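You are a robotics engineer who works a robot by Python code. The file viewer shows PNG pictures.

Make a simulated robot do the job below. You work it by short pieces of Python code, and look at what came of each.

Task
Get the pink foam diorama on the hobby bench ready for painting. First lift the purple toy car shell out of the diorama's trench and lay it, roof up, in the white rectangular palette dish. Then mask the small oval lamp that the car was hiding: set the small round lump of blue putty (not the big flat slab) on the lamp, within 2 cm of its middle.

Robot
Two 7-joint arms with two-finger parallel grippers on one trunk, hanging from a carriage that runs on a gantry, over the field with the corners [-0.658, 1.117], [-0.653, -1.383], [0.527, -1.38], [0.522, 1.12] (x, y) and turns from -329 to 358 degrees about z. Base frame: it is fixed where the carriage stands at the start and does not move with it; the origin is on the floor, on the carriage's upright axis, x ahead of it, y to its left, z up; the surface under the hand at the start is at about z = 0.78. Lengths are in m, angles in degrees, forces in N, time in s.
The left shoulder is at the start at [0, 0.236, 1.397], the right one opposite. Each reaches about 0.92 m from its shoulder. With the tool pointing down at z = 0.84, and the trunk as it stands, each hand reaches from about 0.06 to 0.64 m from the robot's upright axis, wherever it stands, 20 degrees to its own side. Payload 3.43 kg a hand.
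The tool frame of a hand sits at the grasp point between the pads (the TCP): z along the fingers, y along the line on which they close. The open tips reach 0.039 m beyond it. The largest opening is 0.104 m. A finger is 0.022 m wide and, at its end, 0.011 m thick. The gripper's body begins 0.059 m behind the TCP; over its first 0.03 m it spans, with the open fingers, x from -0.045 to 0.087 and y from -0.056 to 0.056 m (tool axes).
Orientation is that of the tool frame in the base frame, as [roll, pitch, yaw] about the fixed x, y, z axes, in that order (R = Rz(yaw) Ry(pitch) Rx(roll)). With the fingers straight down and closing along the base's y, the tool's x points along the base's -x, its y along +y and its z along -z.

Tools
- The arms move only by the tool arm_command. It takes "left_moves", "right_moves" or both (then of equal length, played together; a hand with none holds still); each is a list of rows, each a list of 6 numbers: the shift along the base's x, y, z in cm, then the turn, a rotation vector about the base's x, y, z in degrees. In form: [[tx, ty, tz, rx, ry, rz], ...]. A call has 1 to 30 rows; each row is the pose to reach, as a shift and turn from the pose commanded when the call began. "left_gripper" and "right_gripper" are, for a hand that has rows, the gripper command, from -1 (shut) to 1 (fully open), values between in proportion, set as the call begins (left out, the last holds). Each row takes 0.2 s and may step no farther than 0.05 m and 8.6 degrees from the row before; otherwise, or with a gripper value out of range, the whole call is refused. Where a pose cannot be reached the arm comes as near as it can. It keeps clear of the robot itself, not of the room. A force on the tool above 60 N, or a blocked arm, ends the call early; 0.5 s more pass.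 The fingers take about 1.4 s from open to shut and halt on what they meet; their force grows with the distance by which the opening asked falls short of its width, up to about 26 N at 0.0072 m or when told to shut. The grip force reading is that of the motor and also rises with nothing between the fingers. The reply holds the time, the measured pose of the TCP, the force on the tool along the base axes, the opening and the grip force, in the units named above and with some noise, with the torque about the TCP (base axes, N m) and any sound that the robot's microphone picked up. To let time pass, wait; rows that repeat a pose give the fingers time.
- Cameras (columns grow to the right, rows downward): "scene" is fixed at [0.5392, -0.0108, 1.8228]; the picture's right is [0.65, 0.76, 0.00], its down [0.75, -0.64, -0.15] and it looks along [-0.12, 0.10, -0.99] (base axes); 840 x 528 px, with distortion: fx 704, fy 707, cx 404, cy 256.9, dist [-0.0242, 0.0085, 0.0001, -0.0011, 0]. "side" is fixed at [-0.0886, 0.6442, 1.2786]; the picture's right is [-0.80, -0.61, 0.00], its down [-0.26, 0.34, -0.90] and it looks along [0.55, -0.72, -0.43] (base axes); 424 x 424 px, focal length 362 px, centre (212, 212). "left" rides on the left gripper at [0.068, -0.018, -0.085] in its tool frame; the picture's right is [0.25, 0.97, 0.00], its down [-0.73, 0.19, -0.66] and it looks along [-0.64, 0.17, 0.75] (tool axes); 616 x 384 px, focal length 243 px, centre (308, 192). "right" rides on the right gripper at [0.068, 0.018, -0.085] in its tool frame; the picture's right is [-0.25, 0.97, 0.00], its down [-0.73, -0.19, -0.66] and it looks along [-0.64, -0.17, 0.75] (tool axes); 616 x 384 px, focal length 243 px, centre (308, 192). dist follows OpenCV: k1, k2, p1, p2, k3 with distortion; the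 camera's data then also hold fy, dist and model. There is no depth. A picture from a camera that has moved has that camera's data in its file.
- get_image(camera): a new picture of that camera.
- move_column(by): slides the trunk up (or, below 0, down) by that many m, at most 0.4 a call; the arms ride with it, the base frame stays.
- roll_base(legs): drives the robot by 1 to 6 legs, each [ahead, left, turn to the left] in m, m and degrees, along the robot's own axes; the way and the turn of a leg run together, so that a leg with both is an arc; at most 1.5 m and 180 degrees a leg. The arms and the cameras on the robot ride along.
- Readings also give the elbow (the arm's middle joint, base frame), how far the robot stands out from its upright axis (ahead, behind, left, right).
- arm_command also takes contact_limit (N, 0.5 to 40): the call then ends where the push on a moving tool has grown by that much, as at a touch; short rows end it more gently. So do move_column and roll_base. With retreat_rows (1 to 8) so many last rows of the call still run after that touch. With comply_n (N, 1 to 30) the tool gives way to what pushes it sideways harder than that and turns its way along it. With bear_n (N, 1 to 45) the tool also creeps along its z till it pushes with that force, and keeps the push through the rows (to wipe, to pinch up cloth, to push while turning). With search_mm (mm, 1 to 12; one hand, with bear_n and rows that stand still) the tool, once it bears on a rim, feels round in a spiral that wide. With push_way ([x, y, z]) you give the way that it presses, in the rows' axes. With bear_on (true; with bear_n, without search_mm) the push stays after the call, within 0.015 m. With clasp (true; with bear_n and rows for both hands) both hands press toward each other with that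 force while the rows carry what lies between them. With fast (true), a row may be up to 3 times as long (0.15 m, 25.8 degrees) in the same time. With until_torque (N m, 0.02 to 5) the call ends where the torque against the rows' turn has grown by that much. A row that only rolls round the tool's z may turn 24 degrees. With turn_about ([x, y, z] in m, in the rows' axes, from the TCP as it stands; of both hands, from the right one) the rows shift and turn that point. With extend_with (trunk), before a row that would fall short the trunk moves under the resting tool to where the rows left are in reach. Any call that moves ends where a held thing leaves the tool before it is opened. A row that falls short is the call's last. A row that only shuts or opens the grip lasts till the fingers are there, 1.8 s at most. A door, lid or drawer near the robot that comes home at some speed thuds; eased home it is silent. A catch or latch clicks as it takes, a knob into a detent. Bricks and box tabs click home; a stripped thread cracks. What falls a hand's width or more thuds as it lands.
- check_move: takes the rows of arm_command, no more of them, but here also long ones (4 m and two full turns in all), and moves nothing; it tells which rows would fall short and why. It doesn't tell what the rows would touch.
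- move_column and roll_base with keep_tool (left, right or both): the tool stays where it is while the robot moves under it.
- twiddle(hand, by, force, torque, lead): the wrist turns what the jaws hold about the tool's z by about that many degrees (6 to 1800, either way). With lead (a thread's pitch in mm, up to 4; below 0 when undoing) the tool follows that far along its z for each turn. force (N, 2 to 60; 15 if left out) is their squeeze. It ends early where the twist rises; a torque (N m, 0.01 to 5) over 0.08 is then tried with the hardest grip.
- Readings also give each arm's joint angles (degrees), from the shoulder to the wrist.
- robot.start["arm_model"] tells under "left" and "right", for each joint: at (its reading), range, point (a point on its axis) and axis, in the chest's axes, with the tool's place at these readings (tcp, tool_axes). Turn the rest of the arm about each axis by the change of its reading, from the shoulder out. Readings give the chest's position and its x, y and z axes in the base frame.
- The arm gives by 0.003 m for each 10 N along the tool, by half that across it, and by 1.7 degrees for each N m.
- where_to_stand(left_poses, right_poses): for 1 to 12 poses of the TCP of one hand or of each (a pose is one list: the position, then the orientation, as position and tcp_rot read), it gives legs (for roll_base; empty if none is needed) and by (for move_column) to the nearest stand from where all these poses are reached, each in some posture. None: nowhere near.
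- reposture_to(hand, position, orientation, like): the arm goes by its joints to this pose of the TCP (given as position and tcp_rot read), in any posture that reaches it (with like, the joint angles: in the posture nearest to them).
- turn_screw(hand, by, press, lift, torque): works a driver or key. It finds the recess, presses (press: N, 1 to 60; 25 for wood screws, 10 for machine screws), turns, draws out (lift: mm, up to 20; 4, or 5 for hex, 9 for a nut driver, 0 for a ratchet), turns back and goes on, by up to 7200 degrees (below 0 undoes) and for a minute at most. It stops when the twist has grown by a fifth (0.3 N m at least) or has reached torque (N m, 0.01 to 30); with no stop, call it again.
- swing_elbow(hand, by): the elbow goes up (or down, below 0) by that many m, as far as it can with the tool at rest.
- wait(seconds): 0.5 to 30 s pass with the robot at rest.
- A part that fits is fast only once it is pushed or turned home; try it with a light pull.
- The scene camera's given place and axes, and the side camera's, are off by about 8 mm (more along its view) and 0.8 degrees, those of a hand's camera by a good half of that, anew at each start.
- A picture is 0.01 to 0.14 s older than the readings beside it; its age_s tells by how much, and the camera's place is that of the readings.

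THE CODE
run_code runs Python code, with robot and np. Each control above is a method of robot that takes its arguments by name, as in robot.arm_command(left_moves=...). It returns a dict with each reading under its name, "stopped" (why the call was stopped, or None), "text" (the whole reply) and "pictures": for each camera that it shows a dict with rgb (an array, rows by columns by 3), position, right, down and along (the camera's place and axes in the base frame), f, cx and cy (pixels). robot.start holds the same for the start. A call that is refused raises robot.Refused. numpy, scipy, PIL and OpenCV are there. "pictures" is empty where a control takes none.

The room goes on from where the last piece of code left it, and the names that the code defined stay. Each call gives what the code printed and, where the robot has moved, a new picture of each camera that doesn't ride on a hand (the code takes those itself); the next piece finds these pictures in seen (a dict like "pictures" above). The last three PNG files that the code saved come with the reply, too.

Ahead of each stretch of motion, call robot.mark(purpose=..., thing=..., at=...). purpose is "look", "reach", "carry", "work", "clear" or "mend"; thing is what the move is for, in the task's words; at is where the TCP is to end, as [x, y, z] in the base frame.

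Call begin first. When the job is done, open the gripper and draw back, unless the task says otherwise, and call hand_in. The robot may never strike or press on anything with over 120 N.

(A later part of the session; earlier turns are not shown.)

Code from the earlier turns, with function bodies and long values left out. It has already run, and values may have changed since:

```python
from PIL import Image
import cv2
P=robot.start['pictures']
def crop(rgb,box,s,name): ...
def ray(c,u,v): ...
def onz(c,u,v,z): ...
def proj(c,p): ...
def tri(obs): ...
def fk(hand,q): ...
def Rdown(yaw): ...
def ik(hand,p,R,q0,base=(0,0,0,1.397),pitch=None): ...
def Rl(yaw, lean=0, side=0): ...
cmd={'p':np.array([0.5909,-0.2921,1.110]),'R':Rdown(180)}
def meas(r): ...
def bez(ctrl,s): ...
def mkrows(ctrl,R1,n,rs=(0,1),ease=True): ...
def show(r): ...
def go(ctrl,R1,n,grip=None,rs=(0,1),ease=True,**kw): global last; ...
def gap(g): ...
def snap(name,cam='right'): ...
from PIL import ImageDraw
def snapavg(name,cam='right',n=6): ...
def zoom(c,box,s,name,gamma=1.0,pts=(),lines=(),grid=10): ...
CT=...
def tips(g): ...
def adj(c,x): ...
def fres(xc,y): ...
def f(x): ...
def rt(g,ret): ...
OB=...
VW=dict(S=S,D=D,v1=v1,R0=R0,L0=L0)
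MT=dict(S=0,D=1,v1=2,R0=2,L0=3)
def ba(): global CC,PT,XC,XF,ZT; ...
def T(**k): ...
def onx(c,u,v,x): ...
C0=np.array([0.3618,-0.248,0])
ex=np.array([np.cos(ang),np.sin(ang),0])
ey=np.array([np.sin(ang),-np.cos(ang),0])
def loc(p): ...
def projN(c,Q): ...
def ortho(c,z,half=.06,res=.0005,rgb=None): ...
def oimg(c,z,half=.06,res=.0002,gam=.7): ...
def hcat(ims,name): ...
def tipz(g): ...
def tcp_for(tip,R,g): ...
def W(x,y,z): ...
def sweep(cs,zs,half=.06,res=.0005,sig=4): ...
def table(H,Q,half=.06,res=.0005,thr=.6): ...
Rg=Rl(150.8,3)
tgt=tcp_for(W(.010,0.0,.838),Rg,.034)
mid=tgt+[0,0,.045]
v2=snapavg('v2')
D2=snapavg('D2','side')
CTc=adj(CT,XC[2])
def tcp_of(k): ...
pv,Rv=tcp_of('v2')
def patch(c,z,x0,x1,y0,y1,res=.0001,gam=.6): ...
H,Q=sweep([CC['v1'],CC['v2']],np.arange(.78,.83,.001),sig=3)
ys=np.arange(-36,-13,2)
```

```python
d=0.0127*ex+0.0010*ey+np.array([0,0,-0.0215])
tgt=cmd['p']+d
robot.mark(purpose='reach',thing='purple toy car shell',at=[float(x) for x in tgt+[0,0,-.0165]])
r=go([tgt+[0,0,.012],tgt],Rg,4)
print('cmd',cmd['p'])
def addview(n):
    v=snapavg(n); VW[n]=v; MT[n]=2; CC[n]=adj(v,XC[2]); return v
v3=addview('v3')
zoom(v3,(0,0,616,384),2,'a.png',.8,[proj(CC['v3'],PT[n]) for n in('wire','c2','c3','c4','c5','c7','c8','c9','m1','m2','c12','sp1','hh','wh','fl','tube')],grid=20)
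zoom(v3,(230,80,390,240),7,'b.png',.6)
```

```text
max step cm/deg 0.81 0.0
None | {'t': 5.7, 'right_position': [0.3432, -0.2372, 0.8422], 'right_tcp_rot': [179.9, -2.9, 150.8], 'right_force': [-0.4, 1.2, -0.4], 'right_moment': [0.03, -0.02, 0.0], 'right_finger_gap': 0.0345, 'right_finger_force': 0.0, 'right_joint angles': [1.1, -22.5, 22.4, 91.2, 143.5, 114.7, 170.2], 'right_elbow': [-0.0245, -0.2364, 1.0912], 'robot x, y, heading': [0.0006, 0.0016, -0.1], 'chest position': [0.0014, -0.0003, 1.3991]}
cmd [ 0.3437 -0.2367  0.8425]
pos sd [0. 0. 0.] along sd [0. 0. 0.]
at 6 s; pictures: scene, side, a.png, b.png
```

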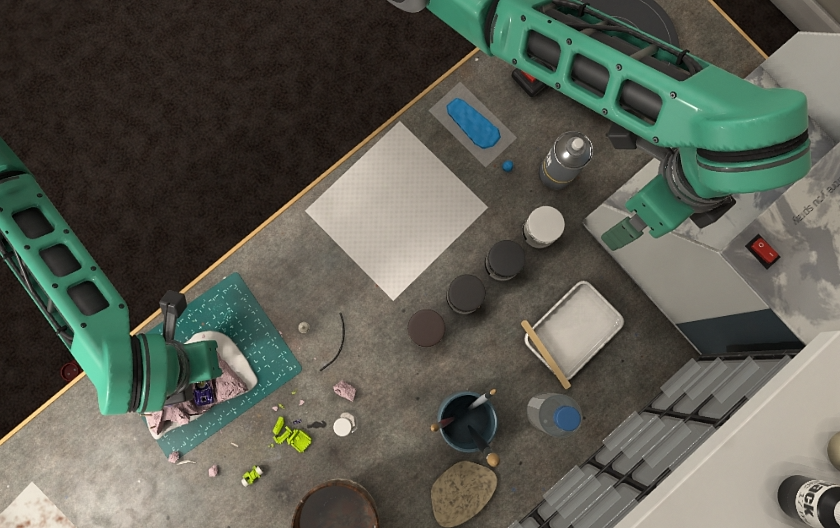

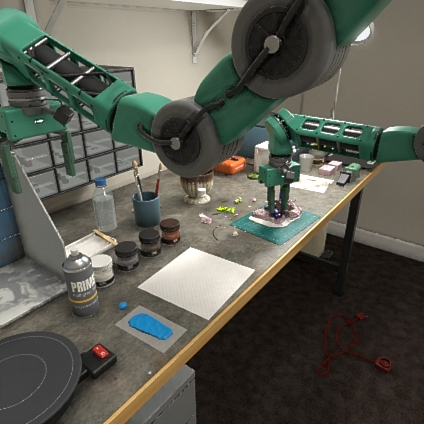

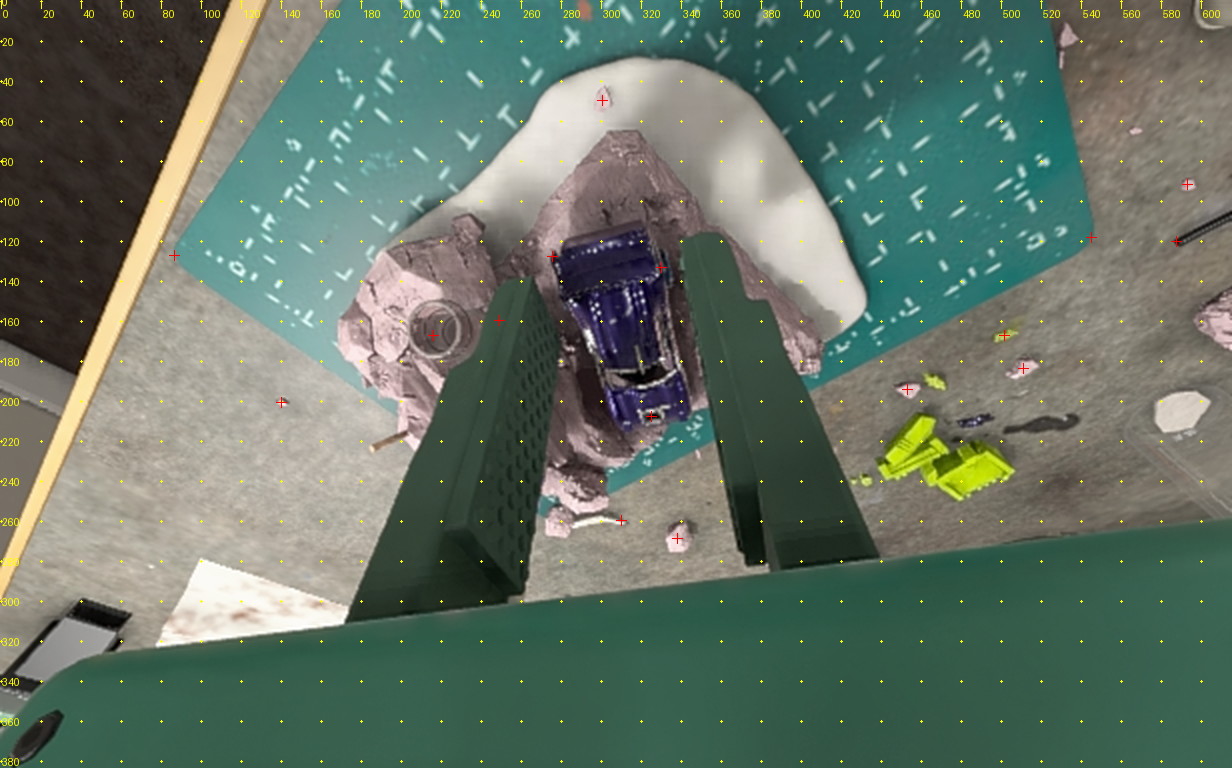

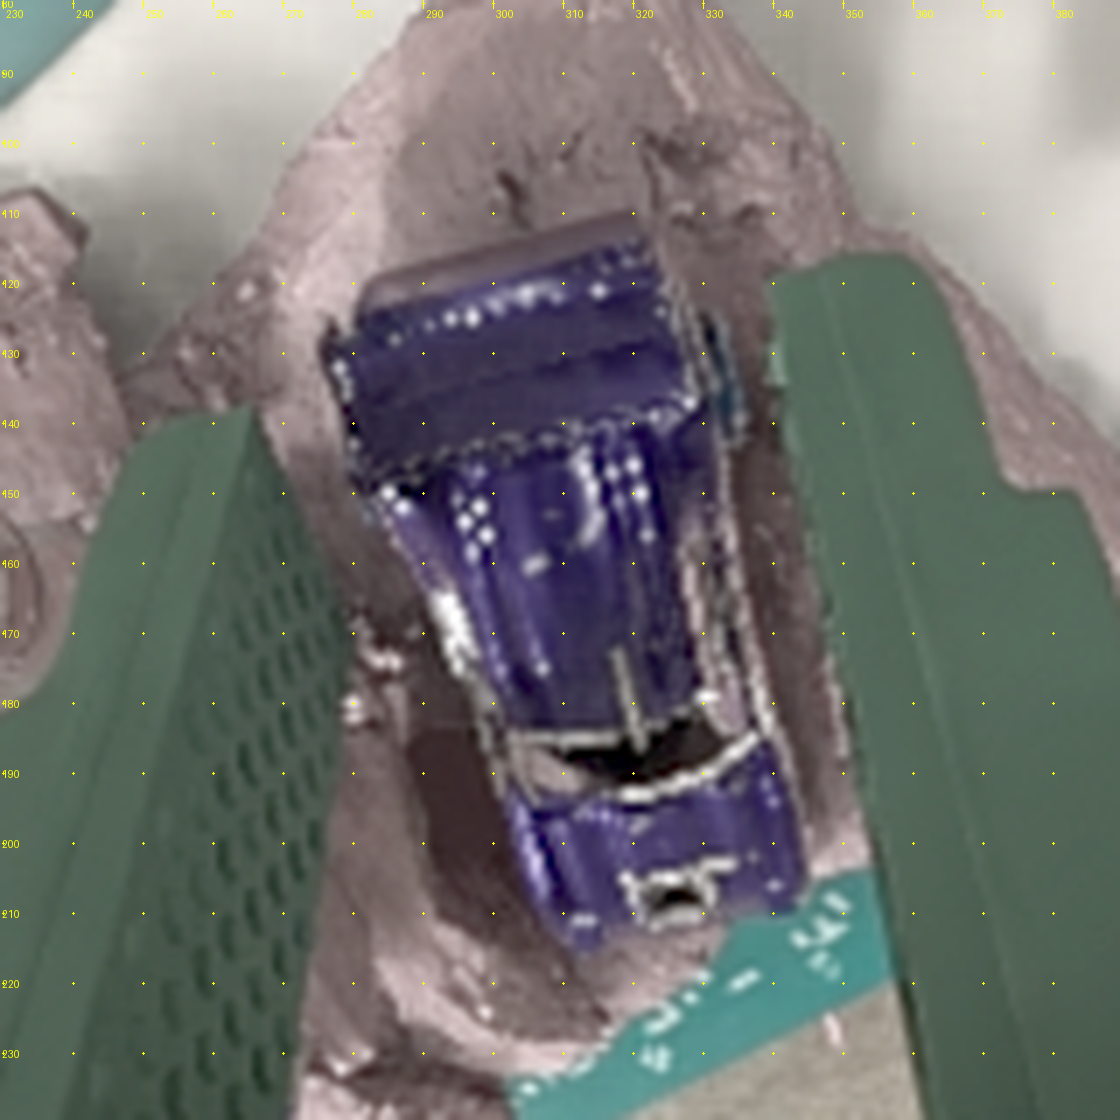

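```python
for n,uv in dict(wire=(587.5,120.3),c2=(593,92),c3=(502,167),c4=(510.5,183.5),c5=(453,194),c7=(338.5,268.5),c8=(312,260),c9=(140.5,200.5),m1=(86,127),m2=(546,119),c12=(300.7,49.5),sp1=(276,127),hh=(326,207.5),wh=(333,133),tube=(217,163)).items(): OB[n][1]['v3']=uv
ba(); CC['S0']=dict(CC['S'],rgb=P['scene']['rgb']); CTc=adj(CT,XC[2])
pv,Rv=tcp_of('v3'); tip=pv+Rv[:,2]*tipz(.0345); print('tcp',pv,'tip loc',loc(tip))
for n in('sp1','hh','wh','fl','tube','post'): print(n,loc(PT[n]))
def foot(c,z,g=.0345):
    t=tip.copy(); t[2]=z
    return [[proj(c,t+Rv@[x,s*y,0]) for x,y in[(.011,g/2),(.011,g/2+.0105),(-.011,g/2+.0105),(-.011,g/2),(.011,g/2)]] for s in(-1,1)]
a=zoom(v2,(240,60,360,170),6,None,.6,lines=foot(CC['v2'],.801),grid=0)
b=zoom(P['scene'],(172,342,224,390),13,None,.6,lines=foot(CC['S'],.801),grid=0)
hcat([a,b],'a.png')
print(robot.check_move(right_moves=[[0,0,-1.7,0,0,0]])['text'])
```

```text
rms 0.5295457160963044 table 0.7814527235449056 finger [0.0207 0.001  0.0008 0.0392 0.0691 0.1865]
[[-0.0021  0.0001  0.007  -0.0012 -0.0048  0.0059]
 [-0.0022 -0.0034 -0.0023 -0.0073 -0.0015  0.0028]
 [ 0.001   0.0011  0.008  -0.0015 -0.0063  0.0026]
 [ 0.0011  0.0056 -0.0027 -0.0014 -0.0003 -0.0014]]
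  res c8 {'S': [0.7, 0.4], 'D': [-2.2, -0.2], 'v1': [-0.2, -0.4], 'v2': [-0.7, -0.7], 'v3': [-1.0, -0.1]}
tcp [ 0.3435 -0.2368  0.8443] tip loc [0.0228 0.0009 0.8182]
sp1 [ 0.0334 -0.0131  0.8086]
hh [-0.0273 -0.0001  0.8089]
wh [0.0194 0.0138 0.8012]
fl [ 0.0206 -0.0328  0.8118]
tube [ 0.028  -0.0447  0.8232]
post [-0.0178 -0.0383  0.8767]
every row is in reach
at 6 s; pictures: scene, side, a.png
```

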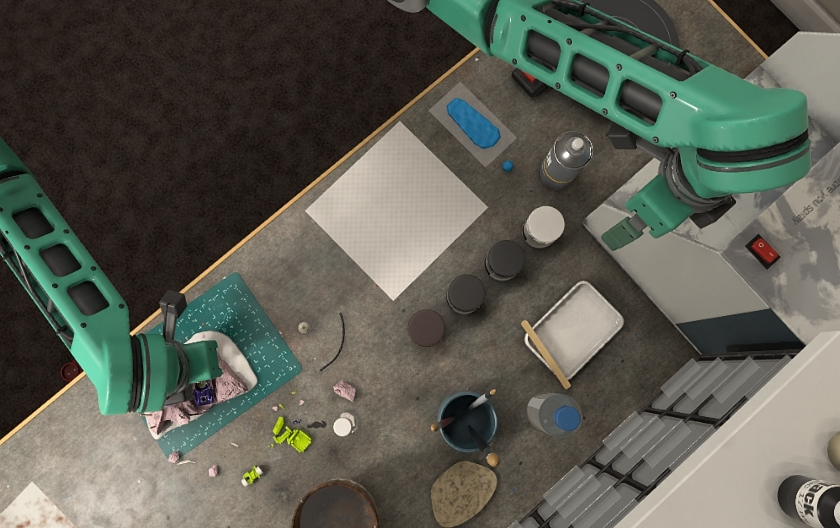

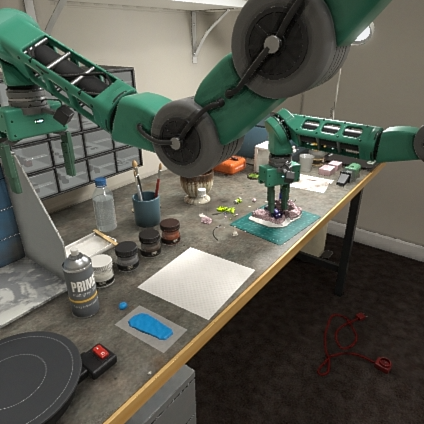

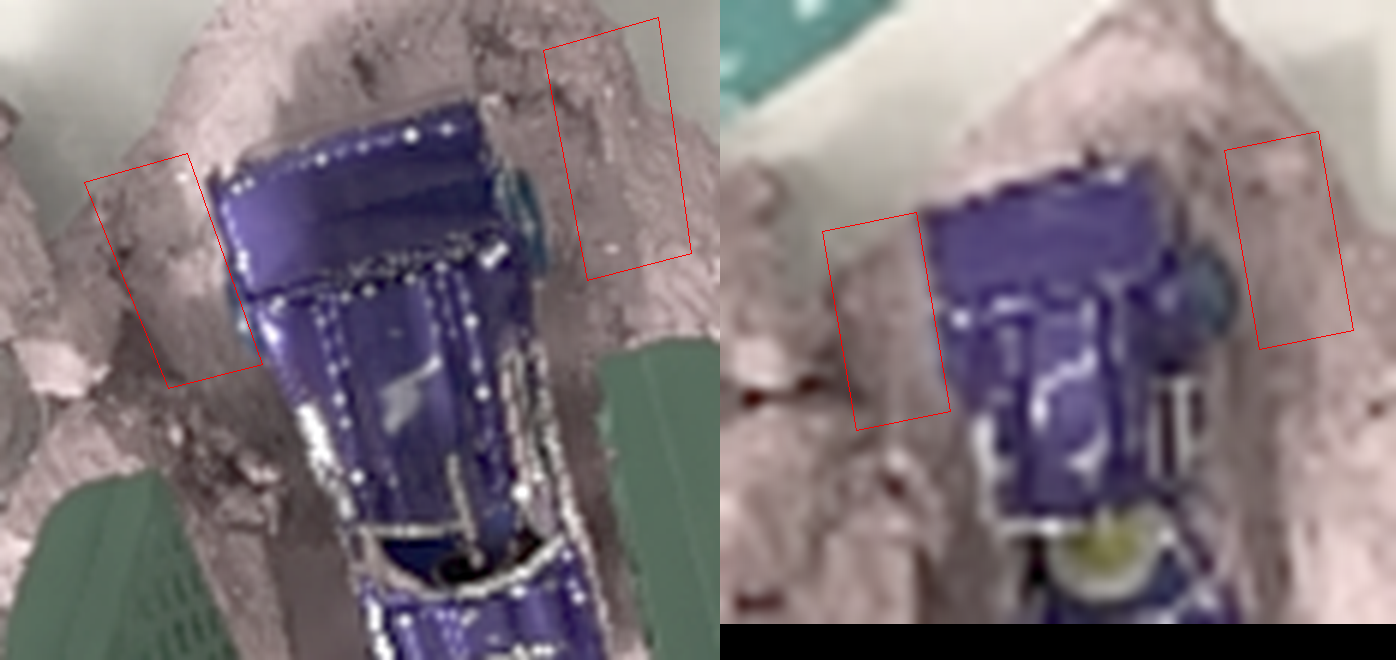

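```python
tgt=cmd['p']-0.0008*ex-0.0015*ey+np.array([0,0,-0.018])
robot.mark(purpose='reach',thing='purple toy car shell',at=[float(x) for x in tgt])
r=go([tgt+[0,0,.016],tgt],Rg,5,contact_limit=3)
v4=addview('v4')
zoom(v4,(0,0,616,384),2,'a.png',.8,[proj(CC['v4'],PT[n]) for n in('wire','c2','c3','c4','c5','c7','c8','c9','m1','m2','c12','sp1','hh','wh','fl','tube')],grid=20)
zoom(v4,(230,90,390,250),7,'b.png',.6)
```

```text
max step cm/deg 0.48 0.0
t: 7.2
left_position: [0.5812, 0.3123, 1.0592]
left_tcp_rot: [-179.9, 0.0, 180.0]
left_force: [0.0, 0.2, 0.3]
left_moment: [-0.04, 0.0, 0.05]
left_finger_gap: 0.1042
left_finger_force: 0.1
left_joint angles: [7.5, 39.2, -5.1, 78.8, 119.5, 148.4, 112.0]
left_elbow: [0.2212, 0.2649, 1.1609]
right_position: [0.3452, -0.2383, 0.8317]
right_tcp_rot: [179.9, -2.9, 150.7]
right_force: [-0.3, 0.1, 1.0]
right_moment: [-0.01, 0.0, 0.03]
right_finger_gap: 0.0345
right_finger_force: 0.0
right_joint angles: [1.2, -21.5, 21.3, 89.7, 144.7, 112.5, 171.3]
right_elbow: [-0.023, -0.2369, 1.0855]
right joints allow a turn about the tool's z of: [0.0, -340.0]
trunk travel left (down, up): [-0.572, 0.068]
robot x, y, heading: [0.0006, 0.0016, -0.1]
stands out: [0.641, 0.128, 0.378, 0.308]
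chest position: [0.0014, -0.0003, 1.399]
chest axes: [[1.0, 0.0, 0.0], [0.0, 1.0, 0.0], [0.0, 0.0, 1.0]]
stopped in row 5 (right hand): the force on the tool changed by as much as was asked; the commanded pose now lies on the row's line, as far along as the tool got
stopped in row 5 (right hand): the force on the tool changed by as much as was asked; the commanded pose now lies on the row's line, as far along as the tool got | {'t': 7.2, 'right_position': [0.3452, -0.2383, 0.8317], 'right_tcp_rot': [179.9, -2.9, 150.7], 'right_force': [-0.3, 0.1, 1.0], 'right_moment': [-0.01, 0.0, 0.03], 'right_finger_gap': 0.0345, 'right_finger_force': 0.0, 'right_joint angles': [1.2, -21.5, 21.3, 89.7, 144.7, 112.5, 171.3], 'right_elbow': [-0.023, -0.2369, 1.0855], 'robot x, y, heading': [0.0006, 0.0016, -0.1], 'chest position': [0.0014, -0.0003, 1.399]}
pos sd [0. 0. 0.] along sd [0. 0. 0.]
at 7 s; pictures: scene, side, a.png, b.png
```

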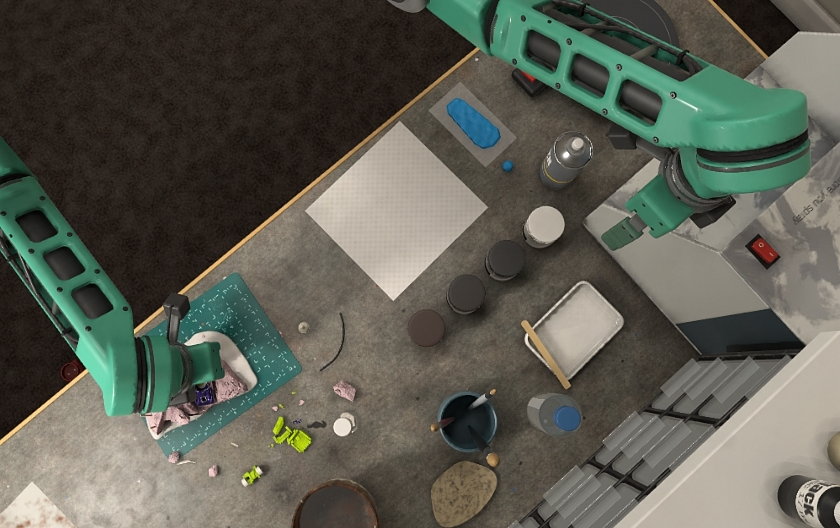

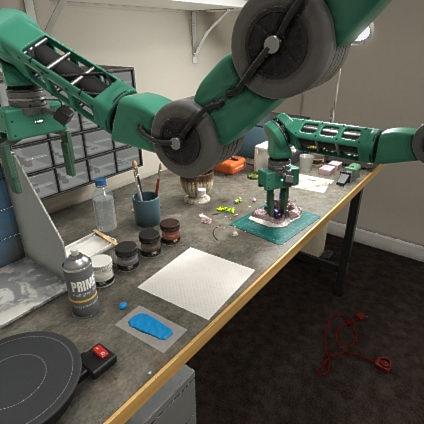

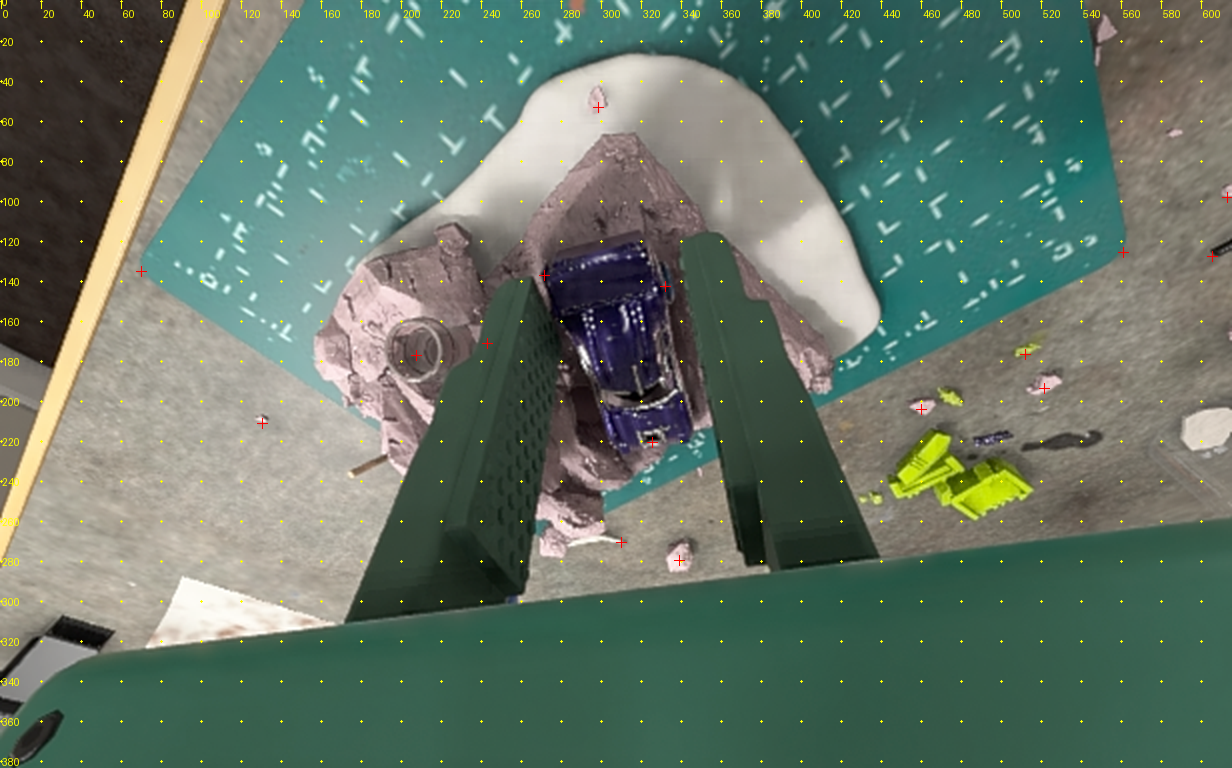

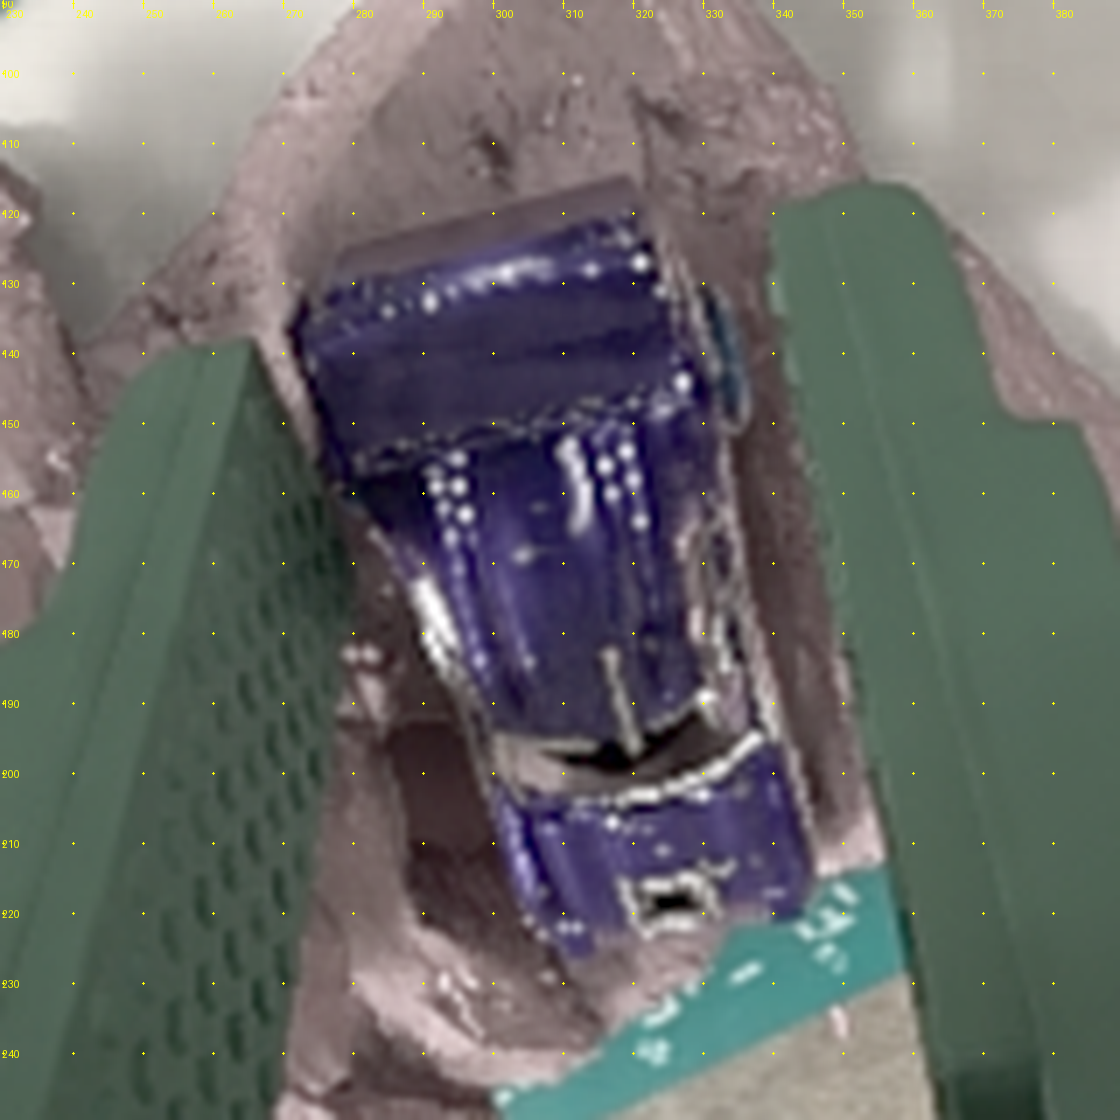

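```python
zoom(v4,(0,0,616,384),2,'a.png',.8,grid=20)
for n,uv in dict(wire=(605.5,125.5),c3=(513,174),c4=(521.5,191),c5=(460.5,202.5),c7=(339.3,277.5),c8=(312,270),c9=(130.3,209),m1=(69.5,132),m2=(562.5,124),c12=(298,49),hh=(325.7,218.2)).items(): OB[n][1]['v4']=uv
ba(); CC['S0']=dict(CC['S'],rgb=P['scene']['rgb']); CTc=adj(CT,XC[2])
for k in('v3','v4'):
    pv,Rv=tcp_of(k); tip=pv+Rv[:,2]*tipz(.0345); print(k,'tcp',pv,'tip loc',loc(tip))
a=zoom(v2,(240,60,360,170),6,None,.6,lines=foot(CC['v2'],.806),grid=0)
b=zoom(P['scene'],(172,342,224,390),13,None,.6,lines=foot(CC['S'],.806),grid=0)
hcat([a,b],'b.png')
hcat([patch(CC[k],.803,-.01,.045,-.035,.025,res=.00013) for k in('v2','v3','v4')],'a.png')
D2=snapavg('D2','side'); zoom(D2,(245,150,315,230),12,'c.png',.6)
```

```text
rms 0.5403842850982782 table 0.7812577847133265 finger [0.0207 0.001  0.0008 0.0392 0.0692 0.1865]
[[-0.0019  0.0004  0.0072 -0.0007 -0.0049  0.0063]
 [-0.0023 -0.0033 -0.0027 -0.0076 -0.0015  0.0031]
 [ 0.0011  0.0012  0.0079 -0.0006 -0.0066  0.0027]
 [ 0.0012  0.0055 -0.0027 -0.0013 -0.0002 -0.0012]]
  res c8 {'S': [0.9, 0.4], 'D': [-2.3, -0.3], 'v1': [0.1, -0.3], 'v2': [-0.3, -0.6], 'v3': [-0.6, 0.1], 'v4': [-1.2, -0.5]}
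  res m1 {'S': [0.2, -1.6], 'D': [-0.2, -0.5], 'v1': [-0.7, 0.3], 'v2': [-0.3, 0.5], 'v3': [0.5, -0.4], 'v4': [0.1, 0.5]}
v3 tcp [ 0.3433 -0.2365  0.8441] tip loc [0.0231 0.001  0.818 ]
v4 tcp [ 0.3447 -0.2371  0.8325] tip loc [0.0216 0.0012 0.8064]
pos sd [0. 0. 0.] along sd [0. 0. 0.]
at 7 s; pictures: b.png, a.png, c.png
```

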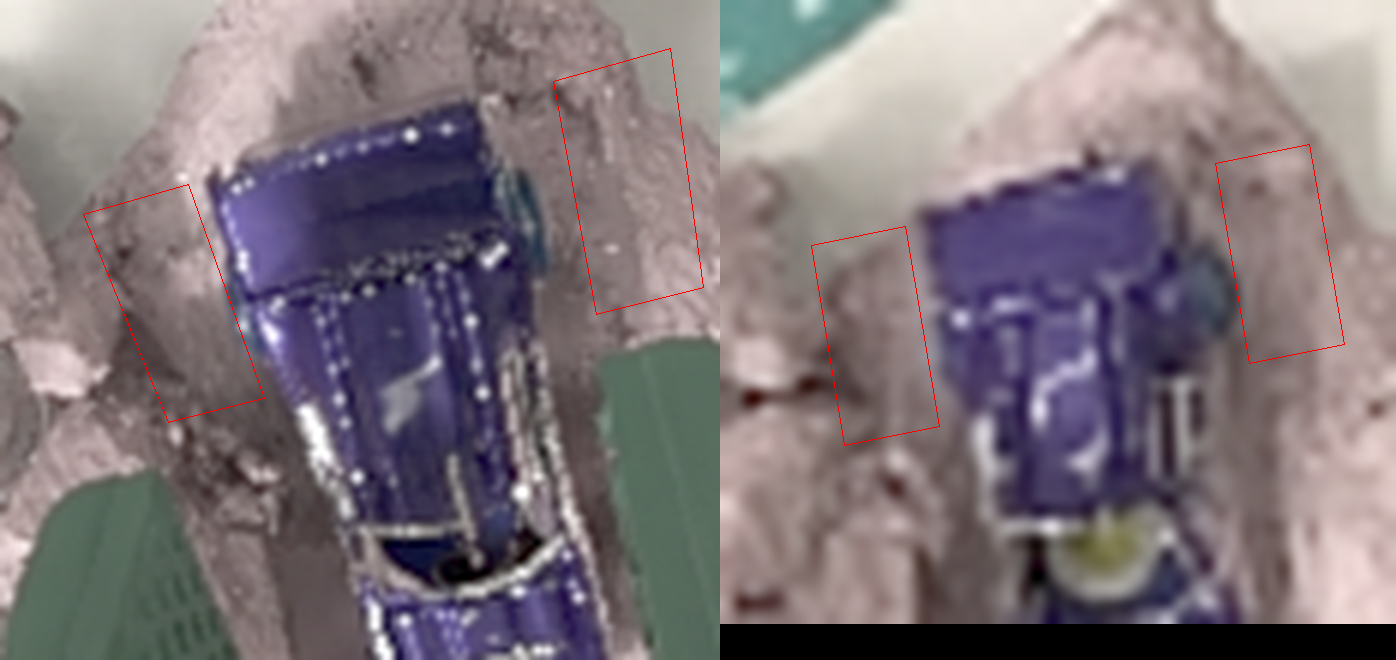

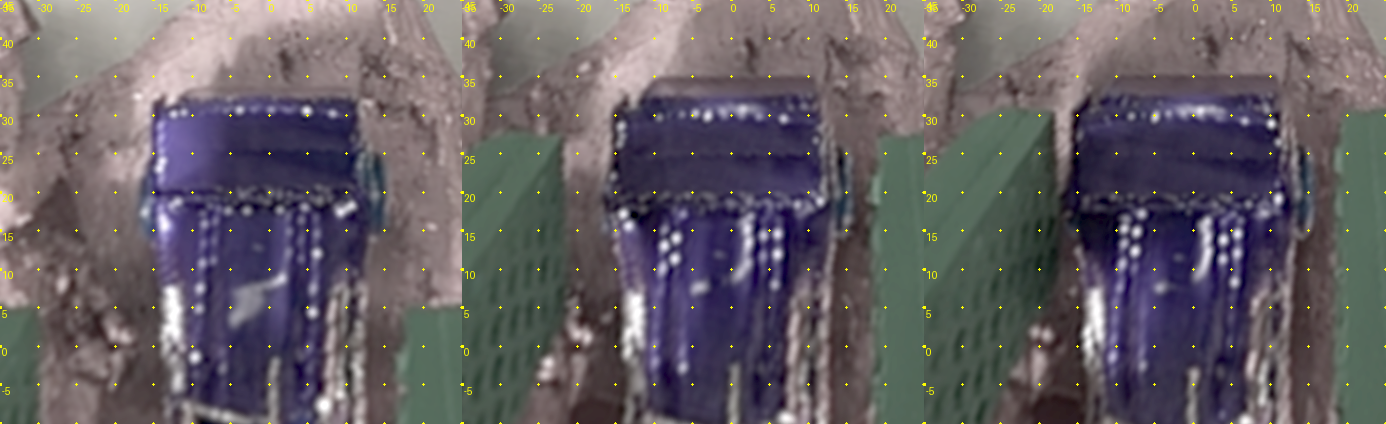

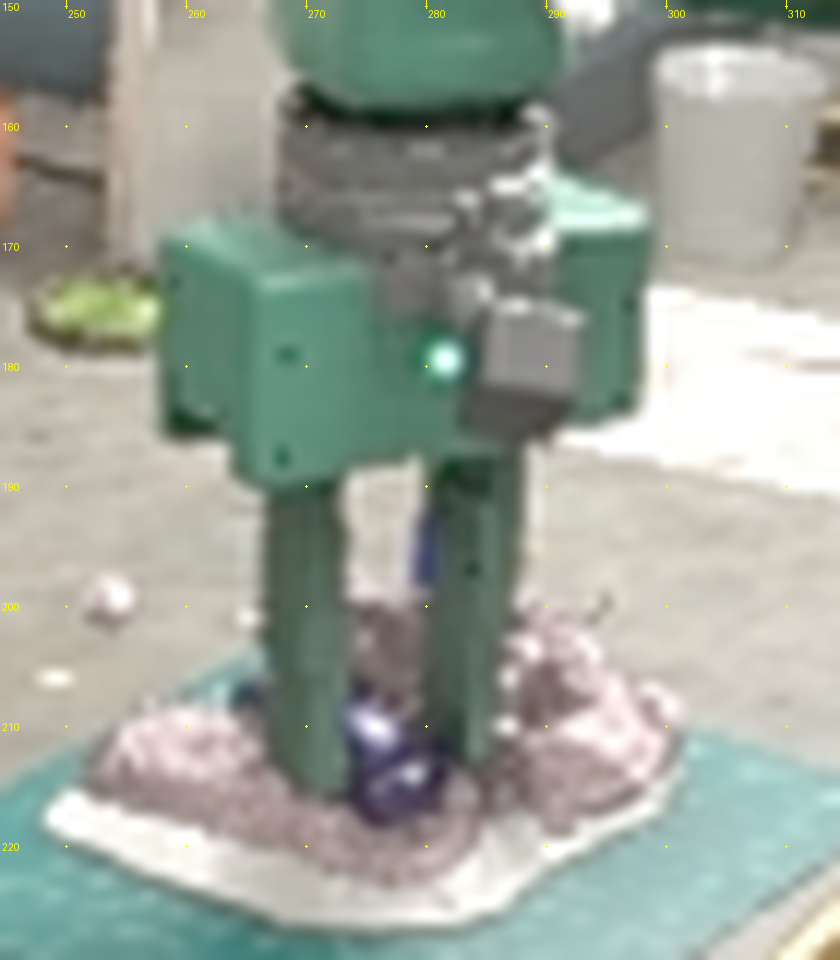

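```python
cmd['p']=np.array([0.3437,-0.2384,0.8317]); cmd['R']=Rg
tgt=cmd['p']+0.0035*ex-0.0010*ey+np.array([0,0,-0.006])
robot.mark(purpose='mend',thing='purple toy car shell',at=[float(x) for x in tgt])
d=(tgt-cmd['p'])*100
rows=[[d[0]*.6,d[1]*.6,.12,0,0,0],[d[0],d[1],.08,0,0,0],[d[0],d[1],-.1,0,0,0],[d[0],d[1],-.28,0,0,0],[d[0],d[1],-.45,0,0,0],[d[0],d[1],-.6,0,0,0]]
rows=[[float(x) for x in q] for q in rows]
print(robot.check_move(right_moves=rows)['text'])
r=robot.arm_command(right_moves=rows,contact_limit=3); last=r; show(r)
cmd['p']=tgt.copy()
if r['stopped']: cmd['p'][2]=r['right_position'][2]
v5=addview('v5')
zoom(v5,(0,0,616,384),2,'a.png',.8,[proj(CC['v5'],PT[n]) for n in('wire','c2','c3','c4','c5','c7','c8','c9','m1','m2','c12','sp1','hh','wh','fl','tube')],grid=20)
zoom(v5,(230,90,390,250),7,'b.png',.6)
pv,Rv=tcp_of('v5'); print(loc(pv+Rv[:,2]*tipz(.0345)))
```

```text
every row is in reach
None | {'t': 8.6, 'right_position': [0.3413, -0.2373, 0.8262], 'right_tcp_rot': [179.9, -3.0, 150.8], 'right_force': [-0.7, -0.3, 2.1], 'right_moment': [-0.01, -0.05, -0.02], 'right_finger_gap': 0.0341, 'right_finger_force': 0.0, 'right_joint angles': [1.2, -21.8, 20.8, 89.7, 145.3, 111.1, 171.9], 'right_elbow': [-0.0258, -0.2339, 1.086], 'robot x, y, heading': [0.0006, 0.0016, -0.1], 'chest position': [0.0014, -0.0003, 1.3991]}
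pos sd [0. 0. 0.] along sd [0. 0. 0.]
[0.0243 0.0002 0.8006]
at 9 s; pictures: scene, side, a.png, b.png
```

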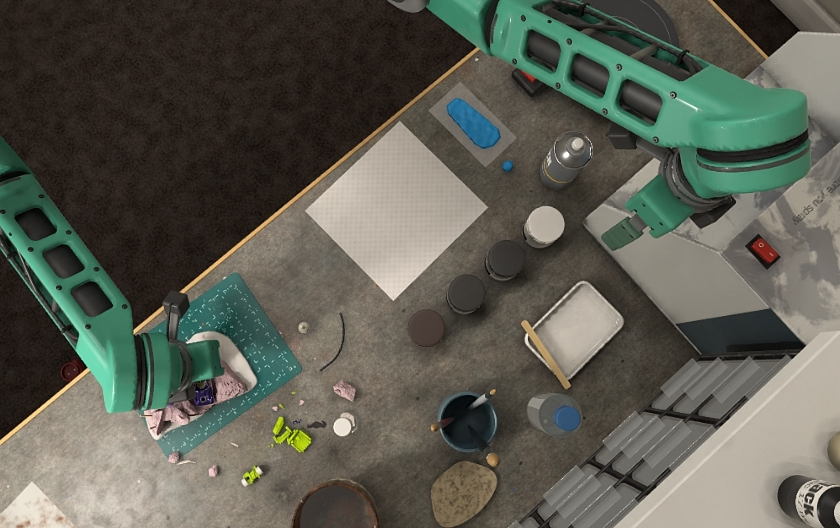

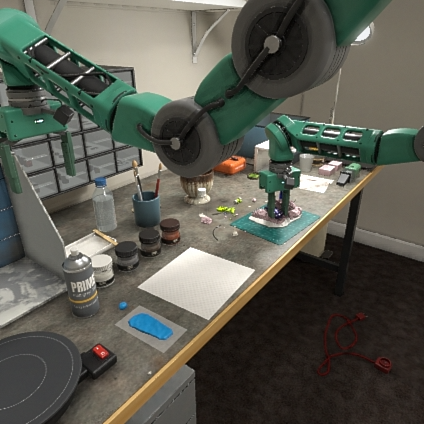

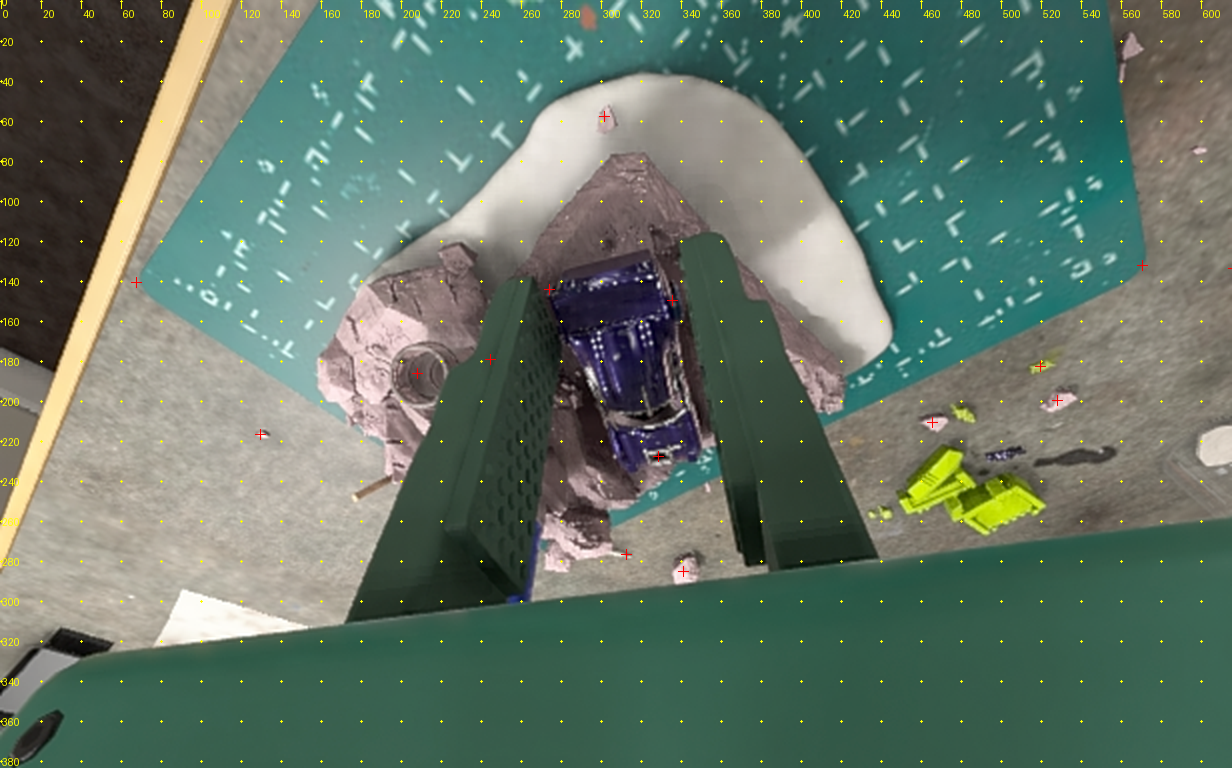

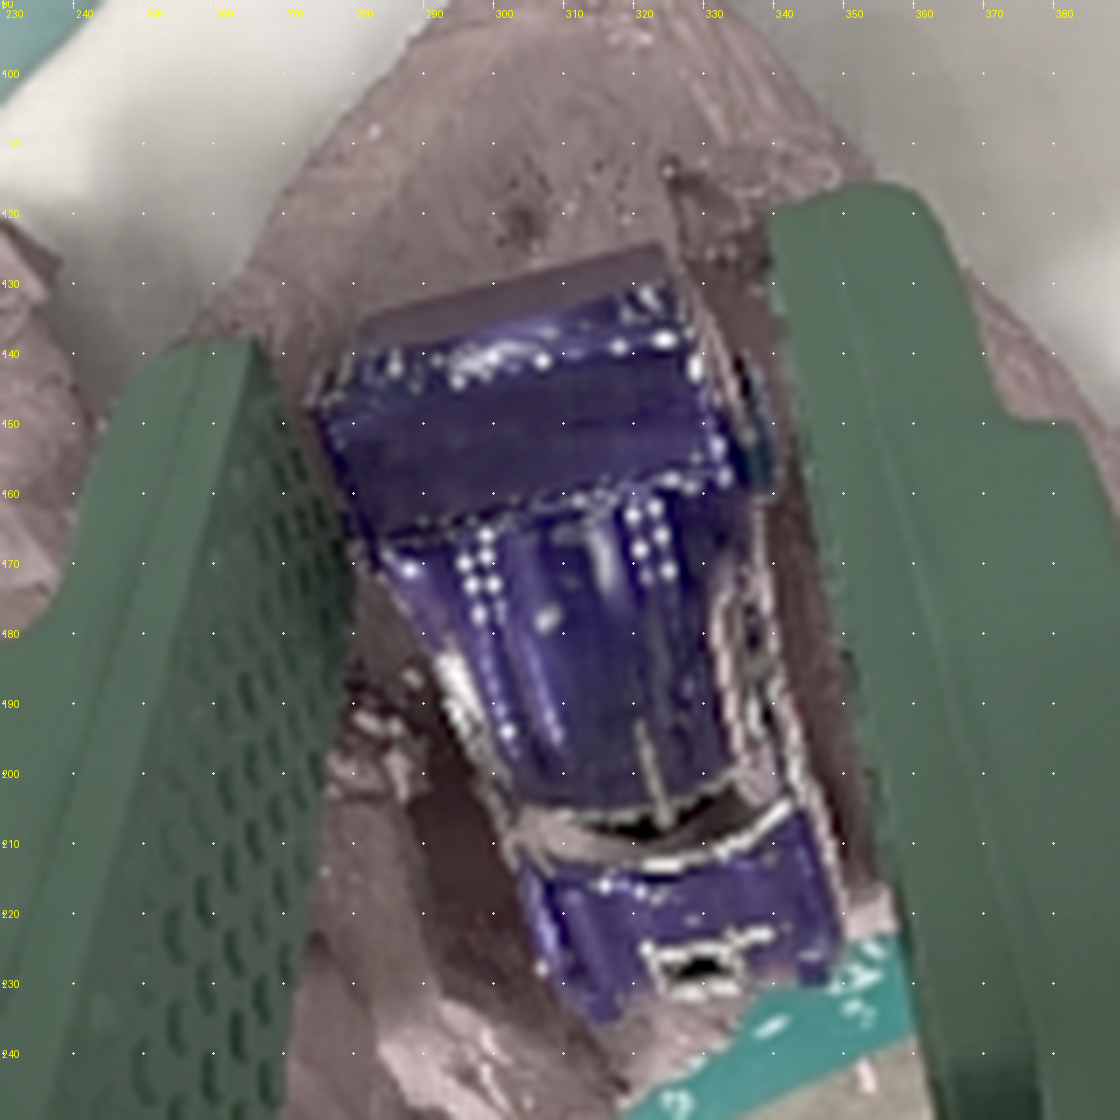

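```python
robot.mark(purpose='reach',thing='purple toy car shell',at=[float(x) for x in cmd['p']])
r=robot.arm_command(right_moves=[[0,0,0,0,0,0]],right_gripper=gap(0.0225)); last=r; show(r)
v6=addview('v6')
zoom(v6,(230,90,390,250),7,'b.png',.6)
```

```text
None | {'t': 9.6, 'right_position': [0.34, -0.237, 0.8255], 'right_tcp_rot': [179.9, -2.8, 150.8], 'right_force': [-0.3, 0.1, 1.5], 'right_mean force': [0.04, -0.08, 1.71], 'right_moment': [0.01, 0.0, 0.0], 'right_finger_gap': 0.0313, 'right_finger_force': 20.9, 'right_joint angles': [1.1, -22.0, 20.7, 89.8, 145.5, 110.9, 172.1], 'right_elbow': [-0.0273, -0.2353, 1.0887], 'robot x, y, heading': [0.0006, 0.0016, -0.1], 'chest position': [0.0014, -0.0003, 1.3991]}
pos sd [0. 0. 0.] along sd [0. 0. 0.]
at 10 s; pictures: scene, side, b.png
```

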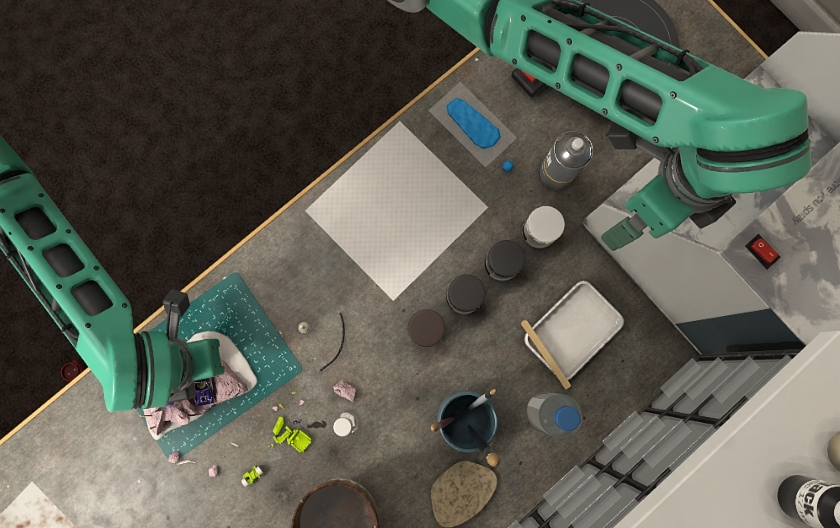

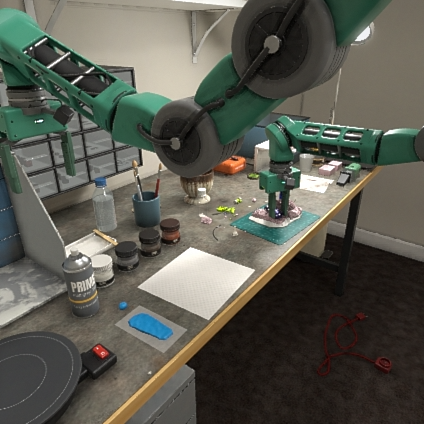

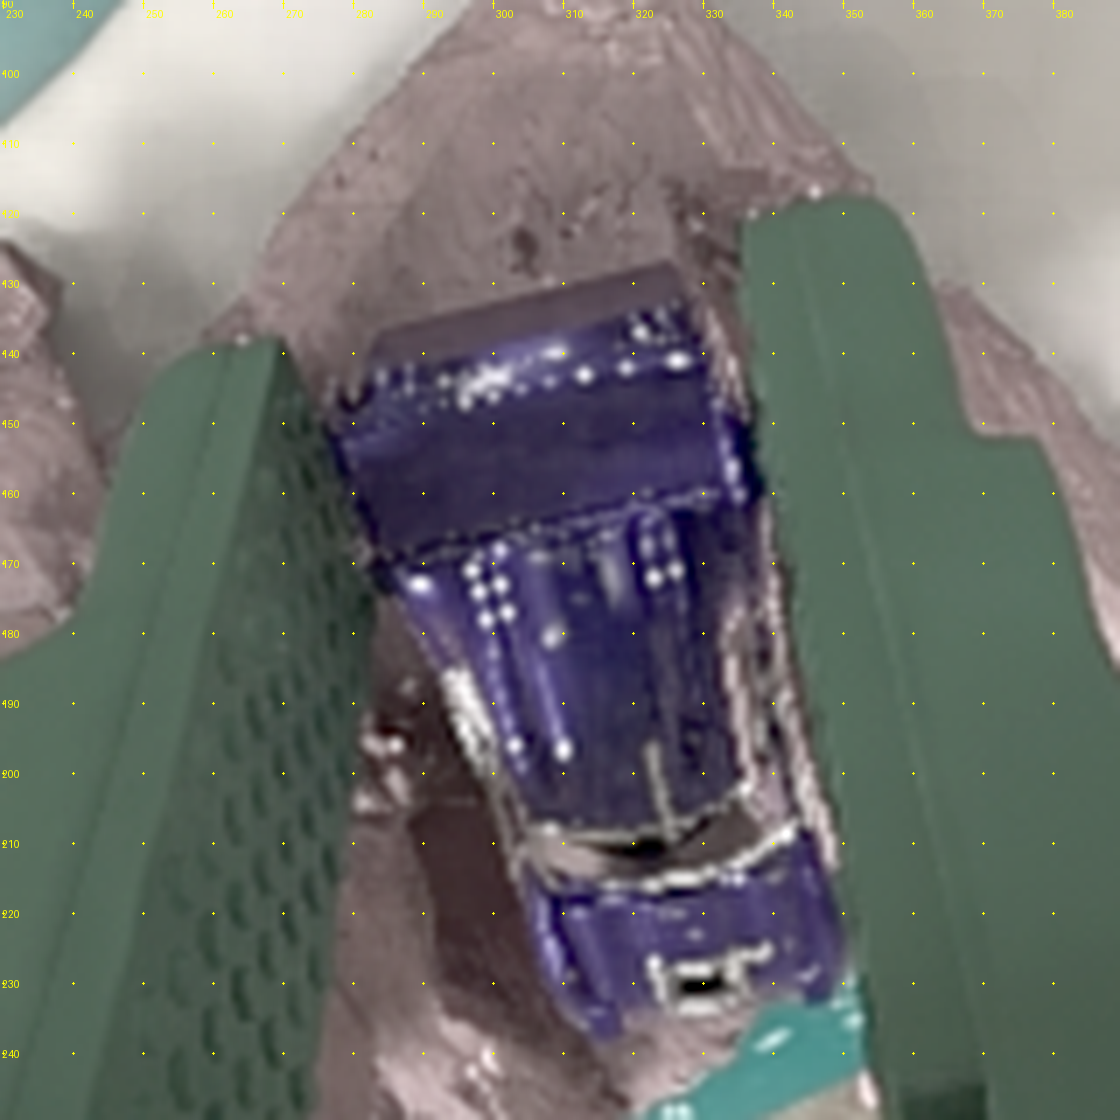

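```python
p_grasp=cmd['p'].copy()
tgt=cmd['p']+[0,0,.022]
robot.mark(purpose='carry',thing='purple toy car shell',at=[float(x) for x in tgt])
r=go([tgt],Rg,5,contact_limit=5,ease=False)
v7=addview('v7')
zoom(v7,(0,0,616,384),2,'a.png',.8,[proj(CC['v7'],PT[n]) for n in('wire','c2','c3','c4','c5','c7','c8','c9','m1','m2','c12','fl','tube')],grid=20)
zoom(v7,(230,90,390,250),7,'b.png',.6)
D2=snapavg('D2','side'); zoom(D2,(245,150,315,230),12,'c.png',.6)
```

```text
max step cm/deg 0.44 0.0
None | {'t': 11.0, 'right_position': [0.3399, -0.2368, 0.8468], 'right_tcp_rot': [179.8, -2.8, 150.8], 'right_force': [0.2, -0.9, -0.3], 'right_moment': [-0.03, 0.01, 0.03], 'right_finger_gap': 0.0313, 'right_finger_force': 21.2, 'right_joint angles': [1.3, -23.3, 22.7, 92.2, 143.2, 115.2, 169.8], 'right_elbow': [-0.0259, -0.2342, 1.0844], 'robot x, y, heading': [0.0006, 0.0016, -0.1], 'chest position': [0.0014, -0.0003, 1.3991]}
pos sd [0. 0. 0.] along sd [0. 0. 0.]
pos sd [0. 0. 0.] along sd [0. 0. 0.]
at 11 s; pictures: scene, side, a.png, b.png, c.png
```

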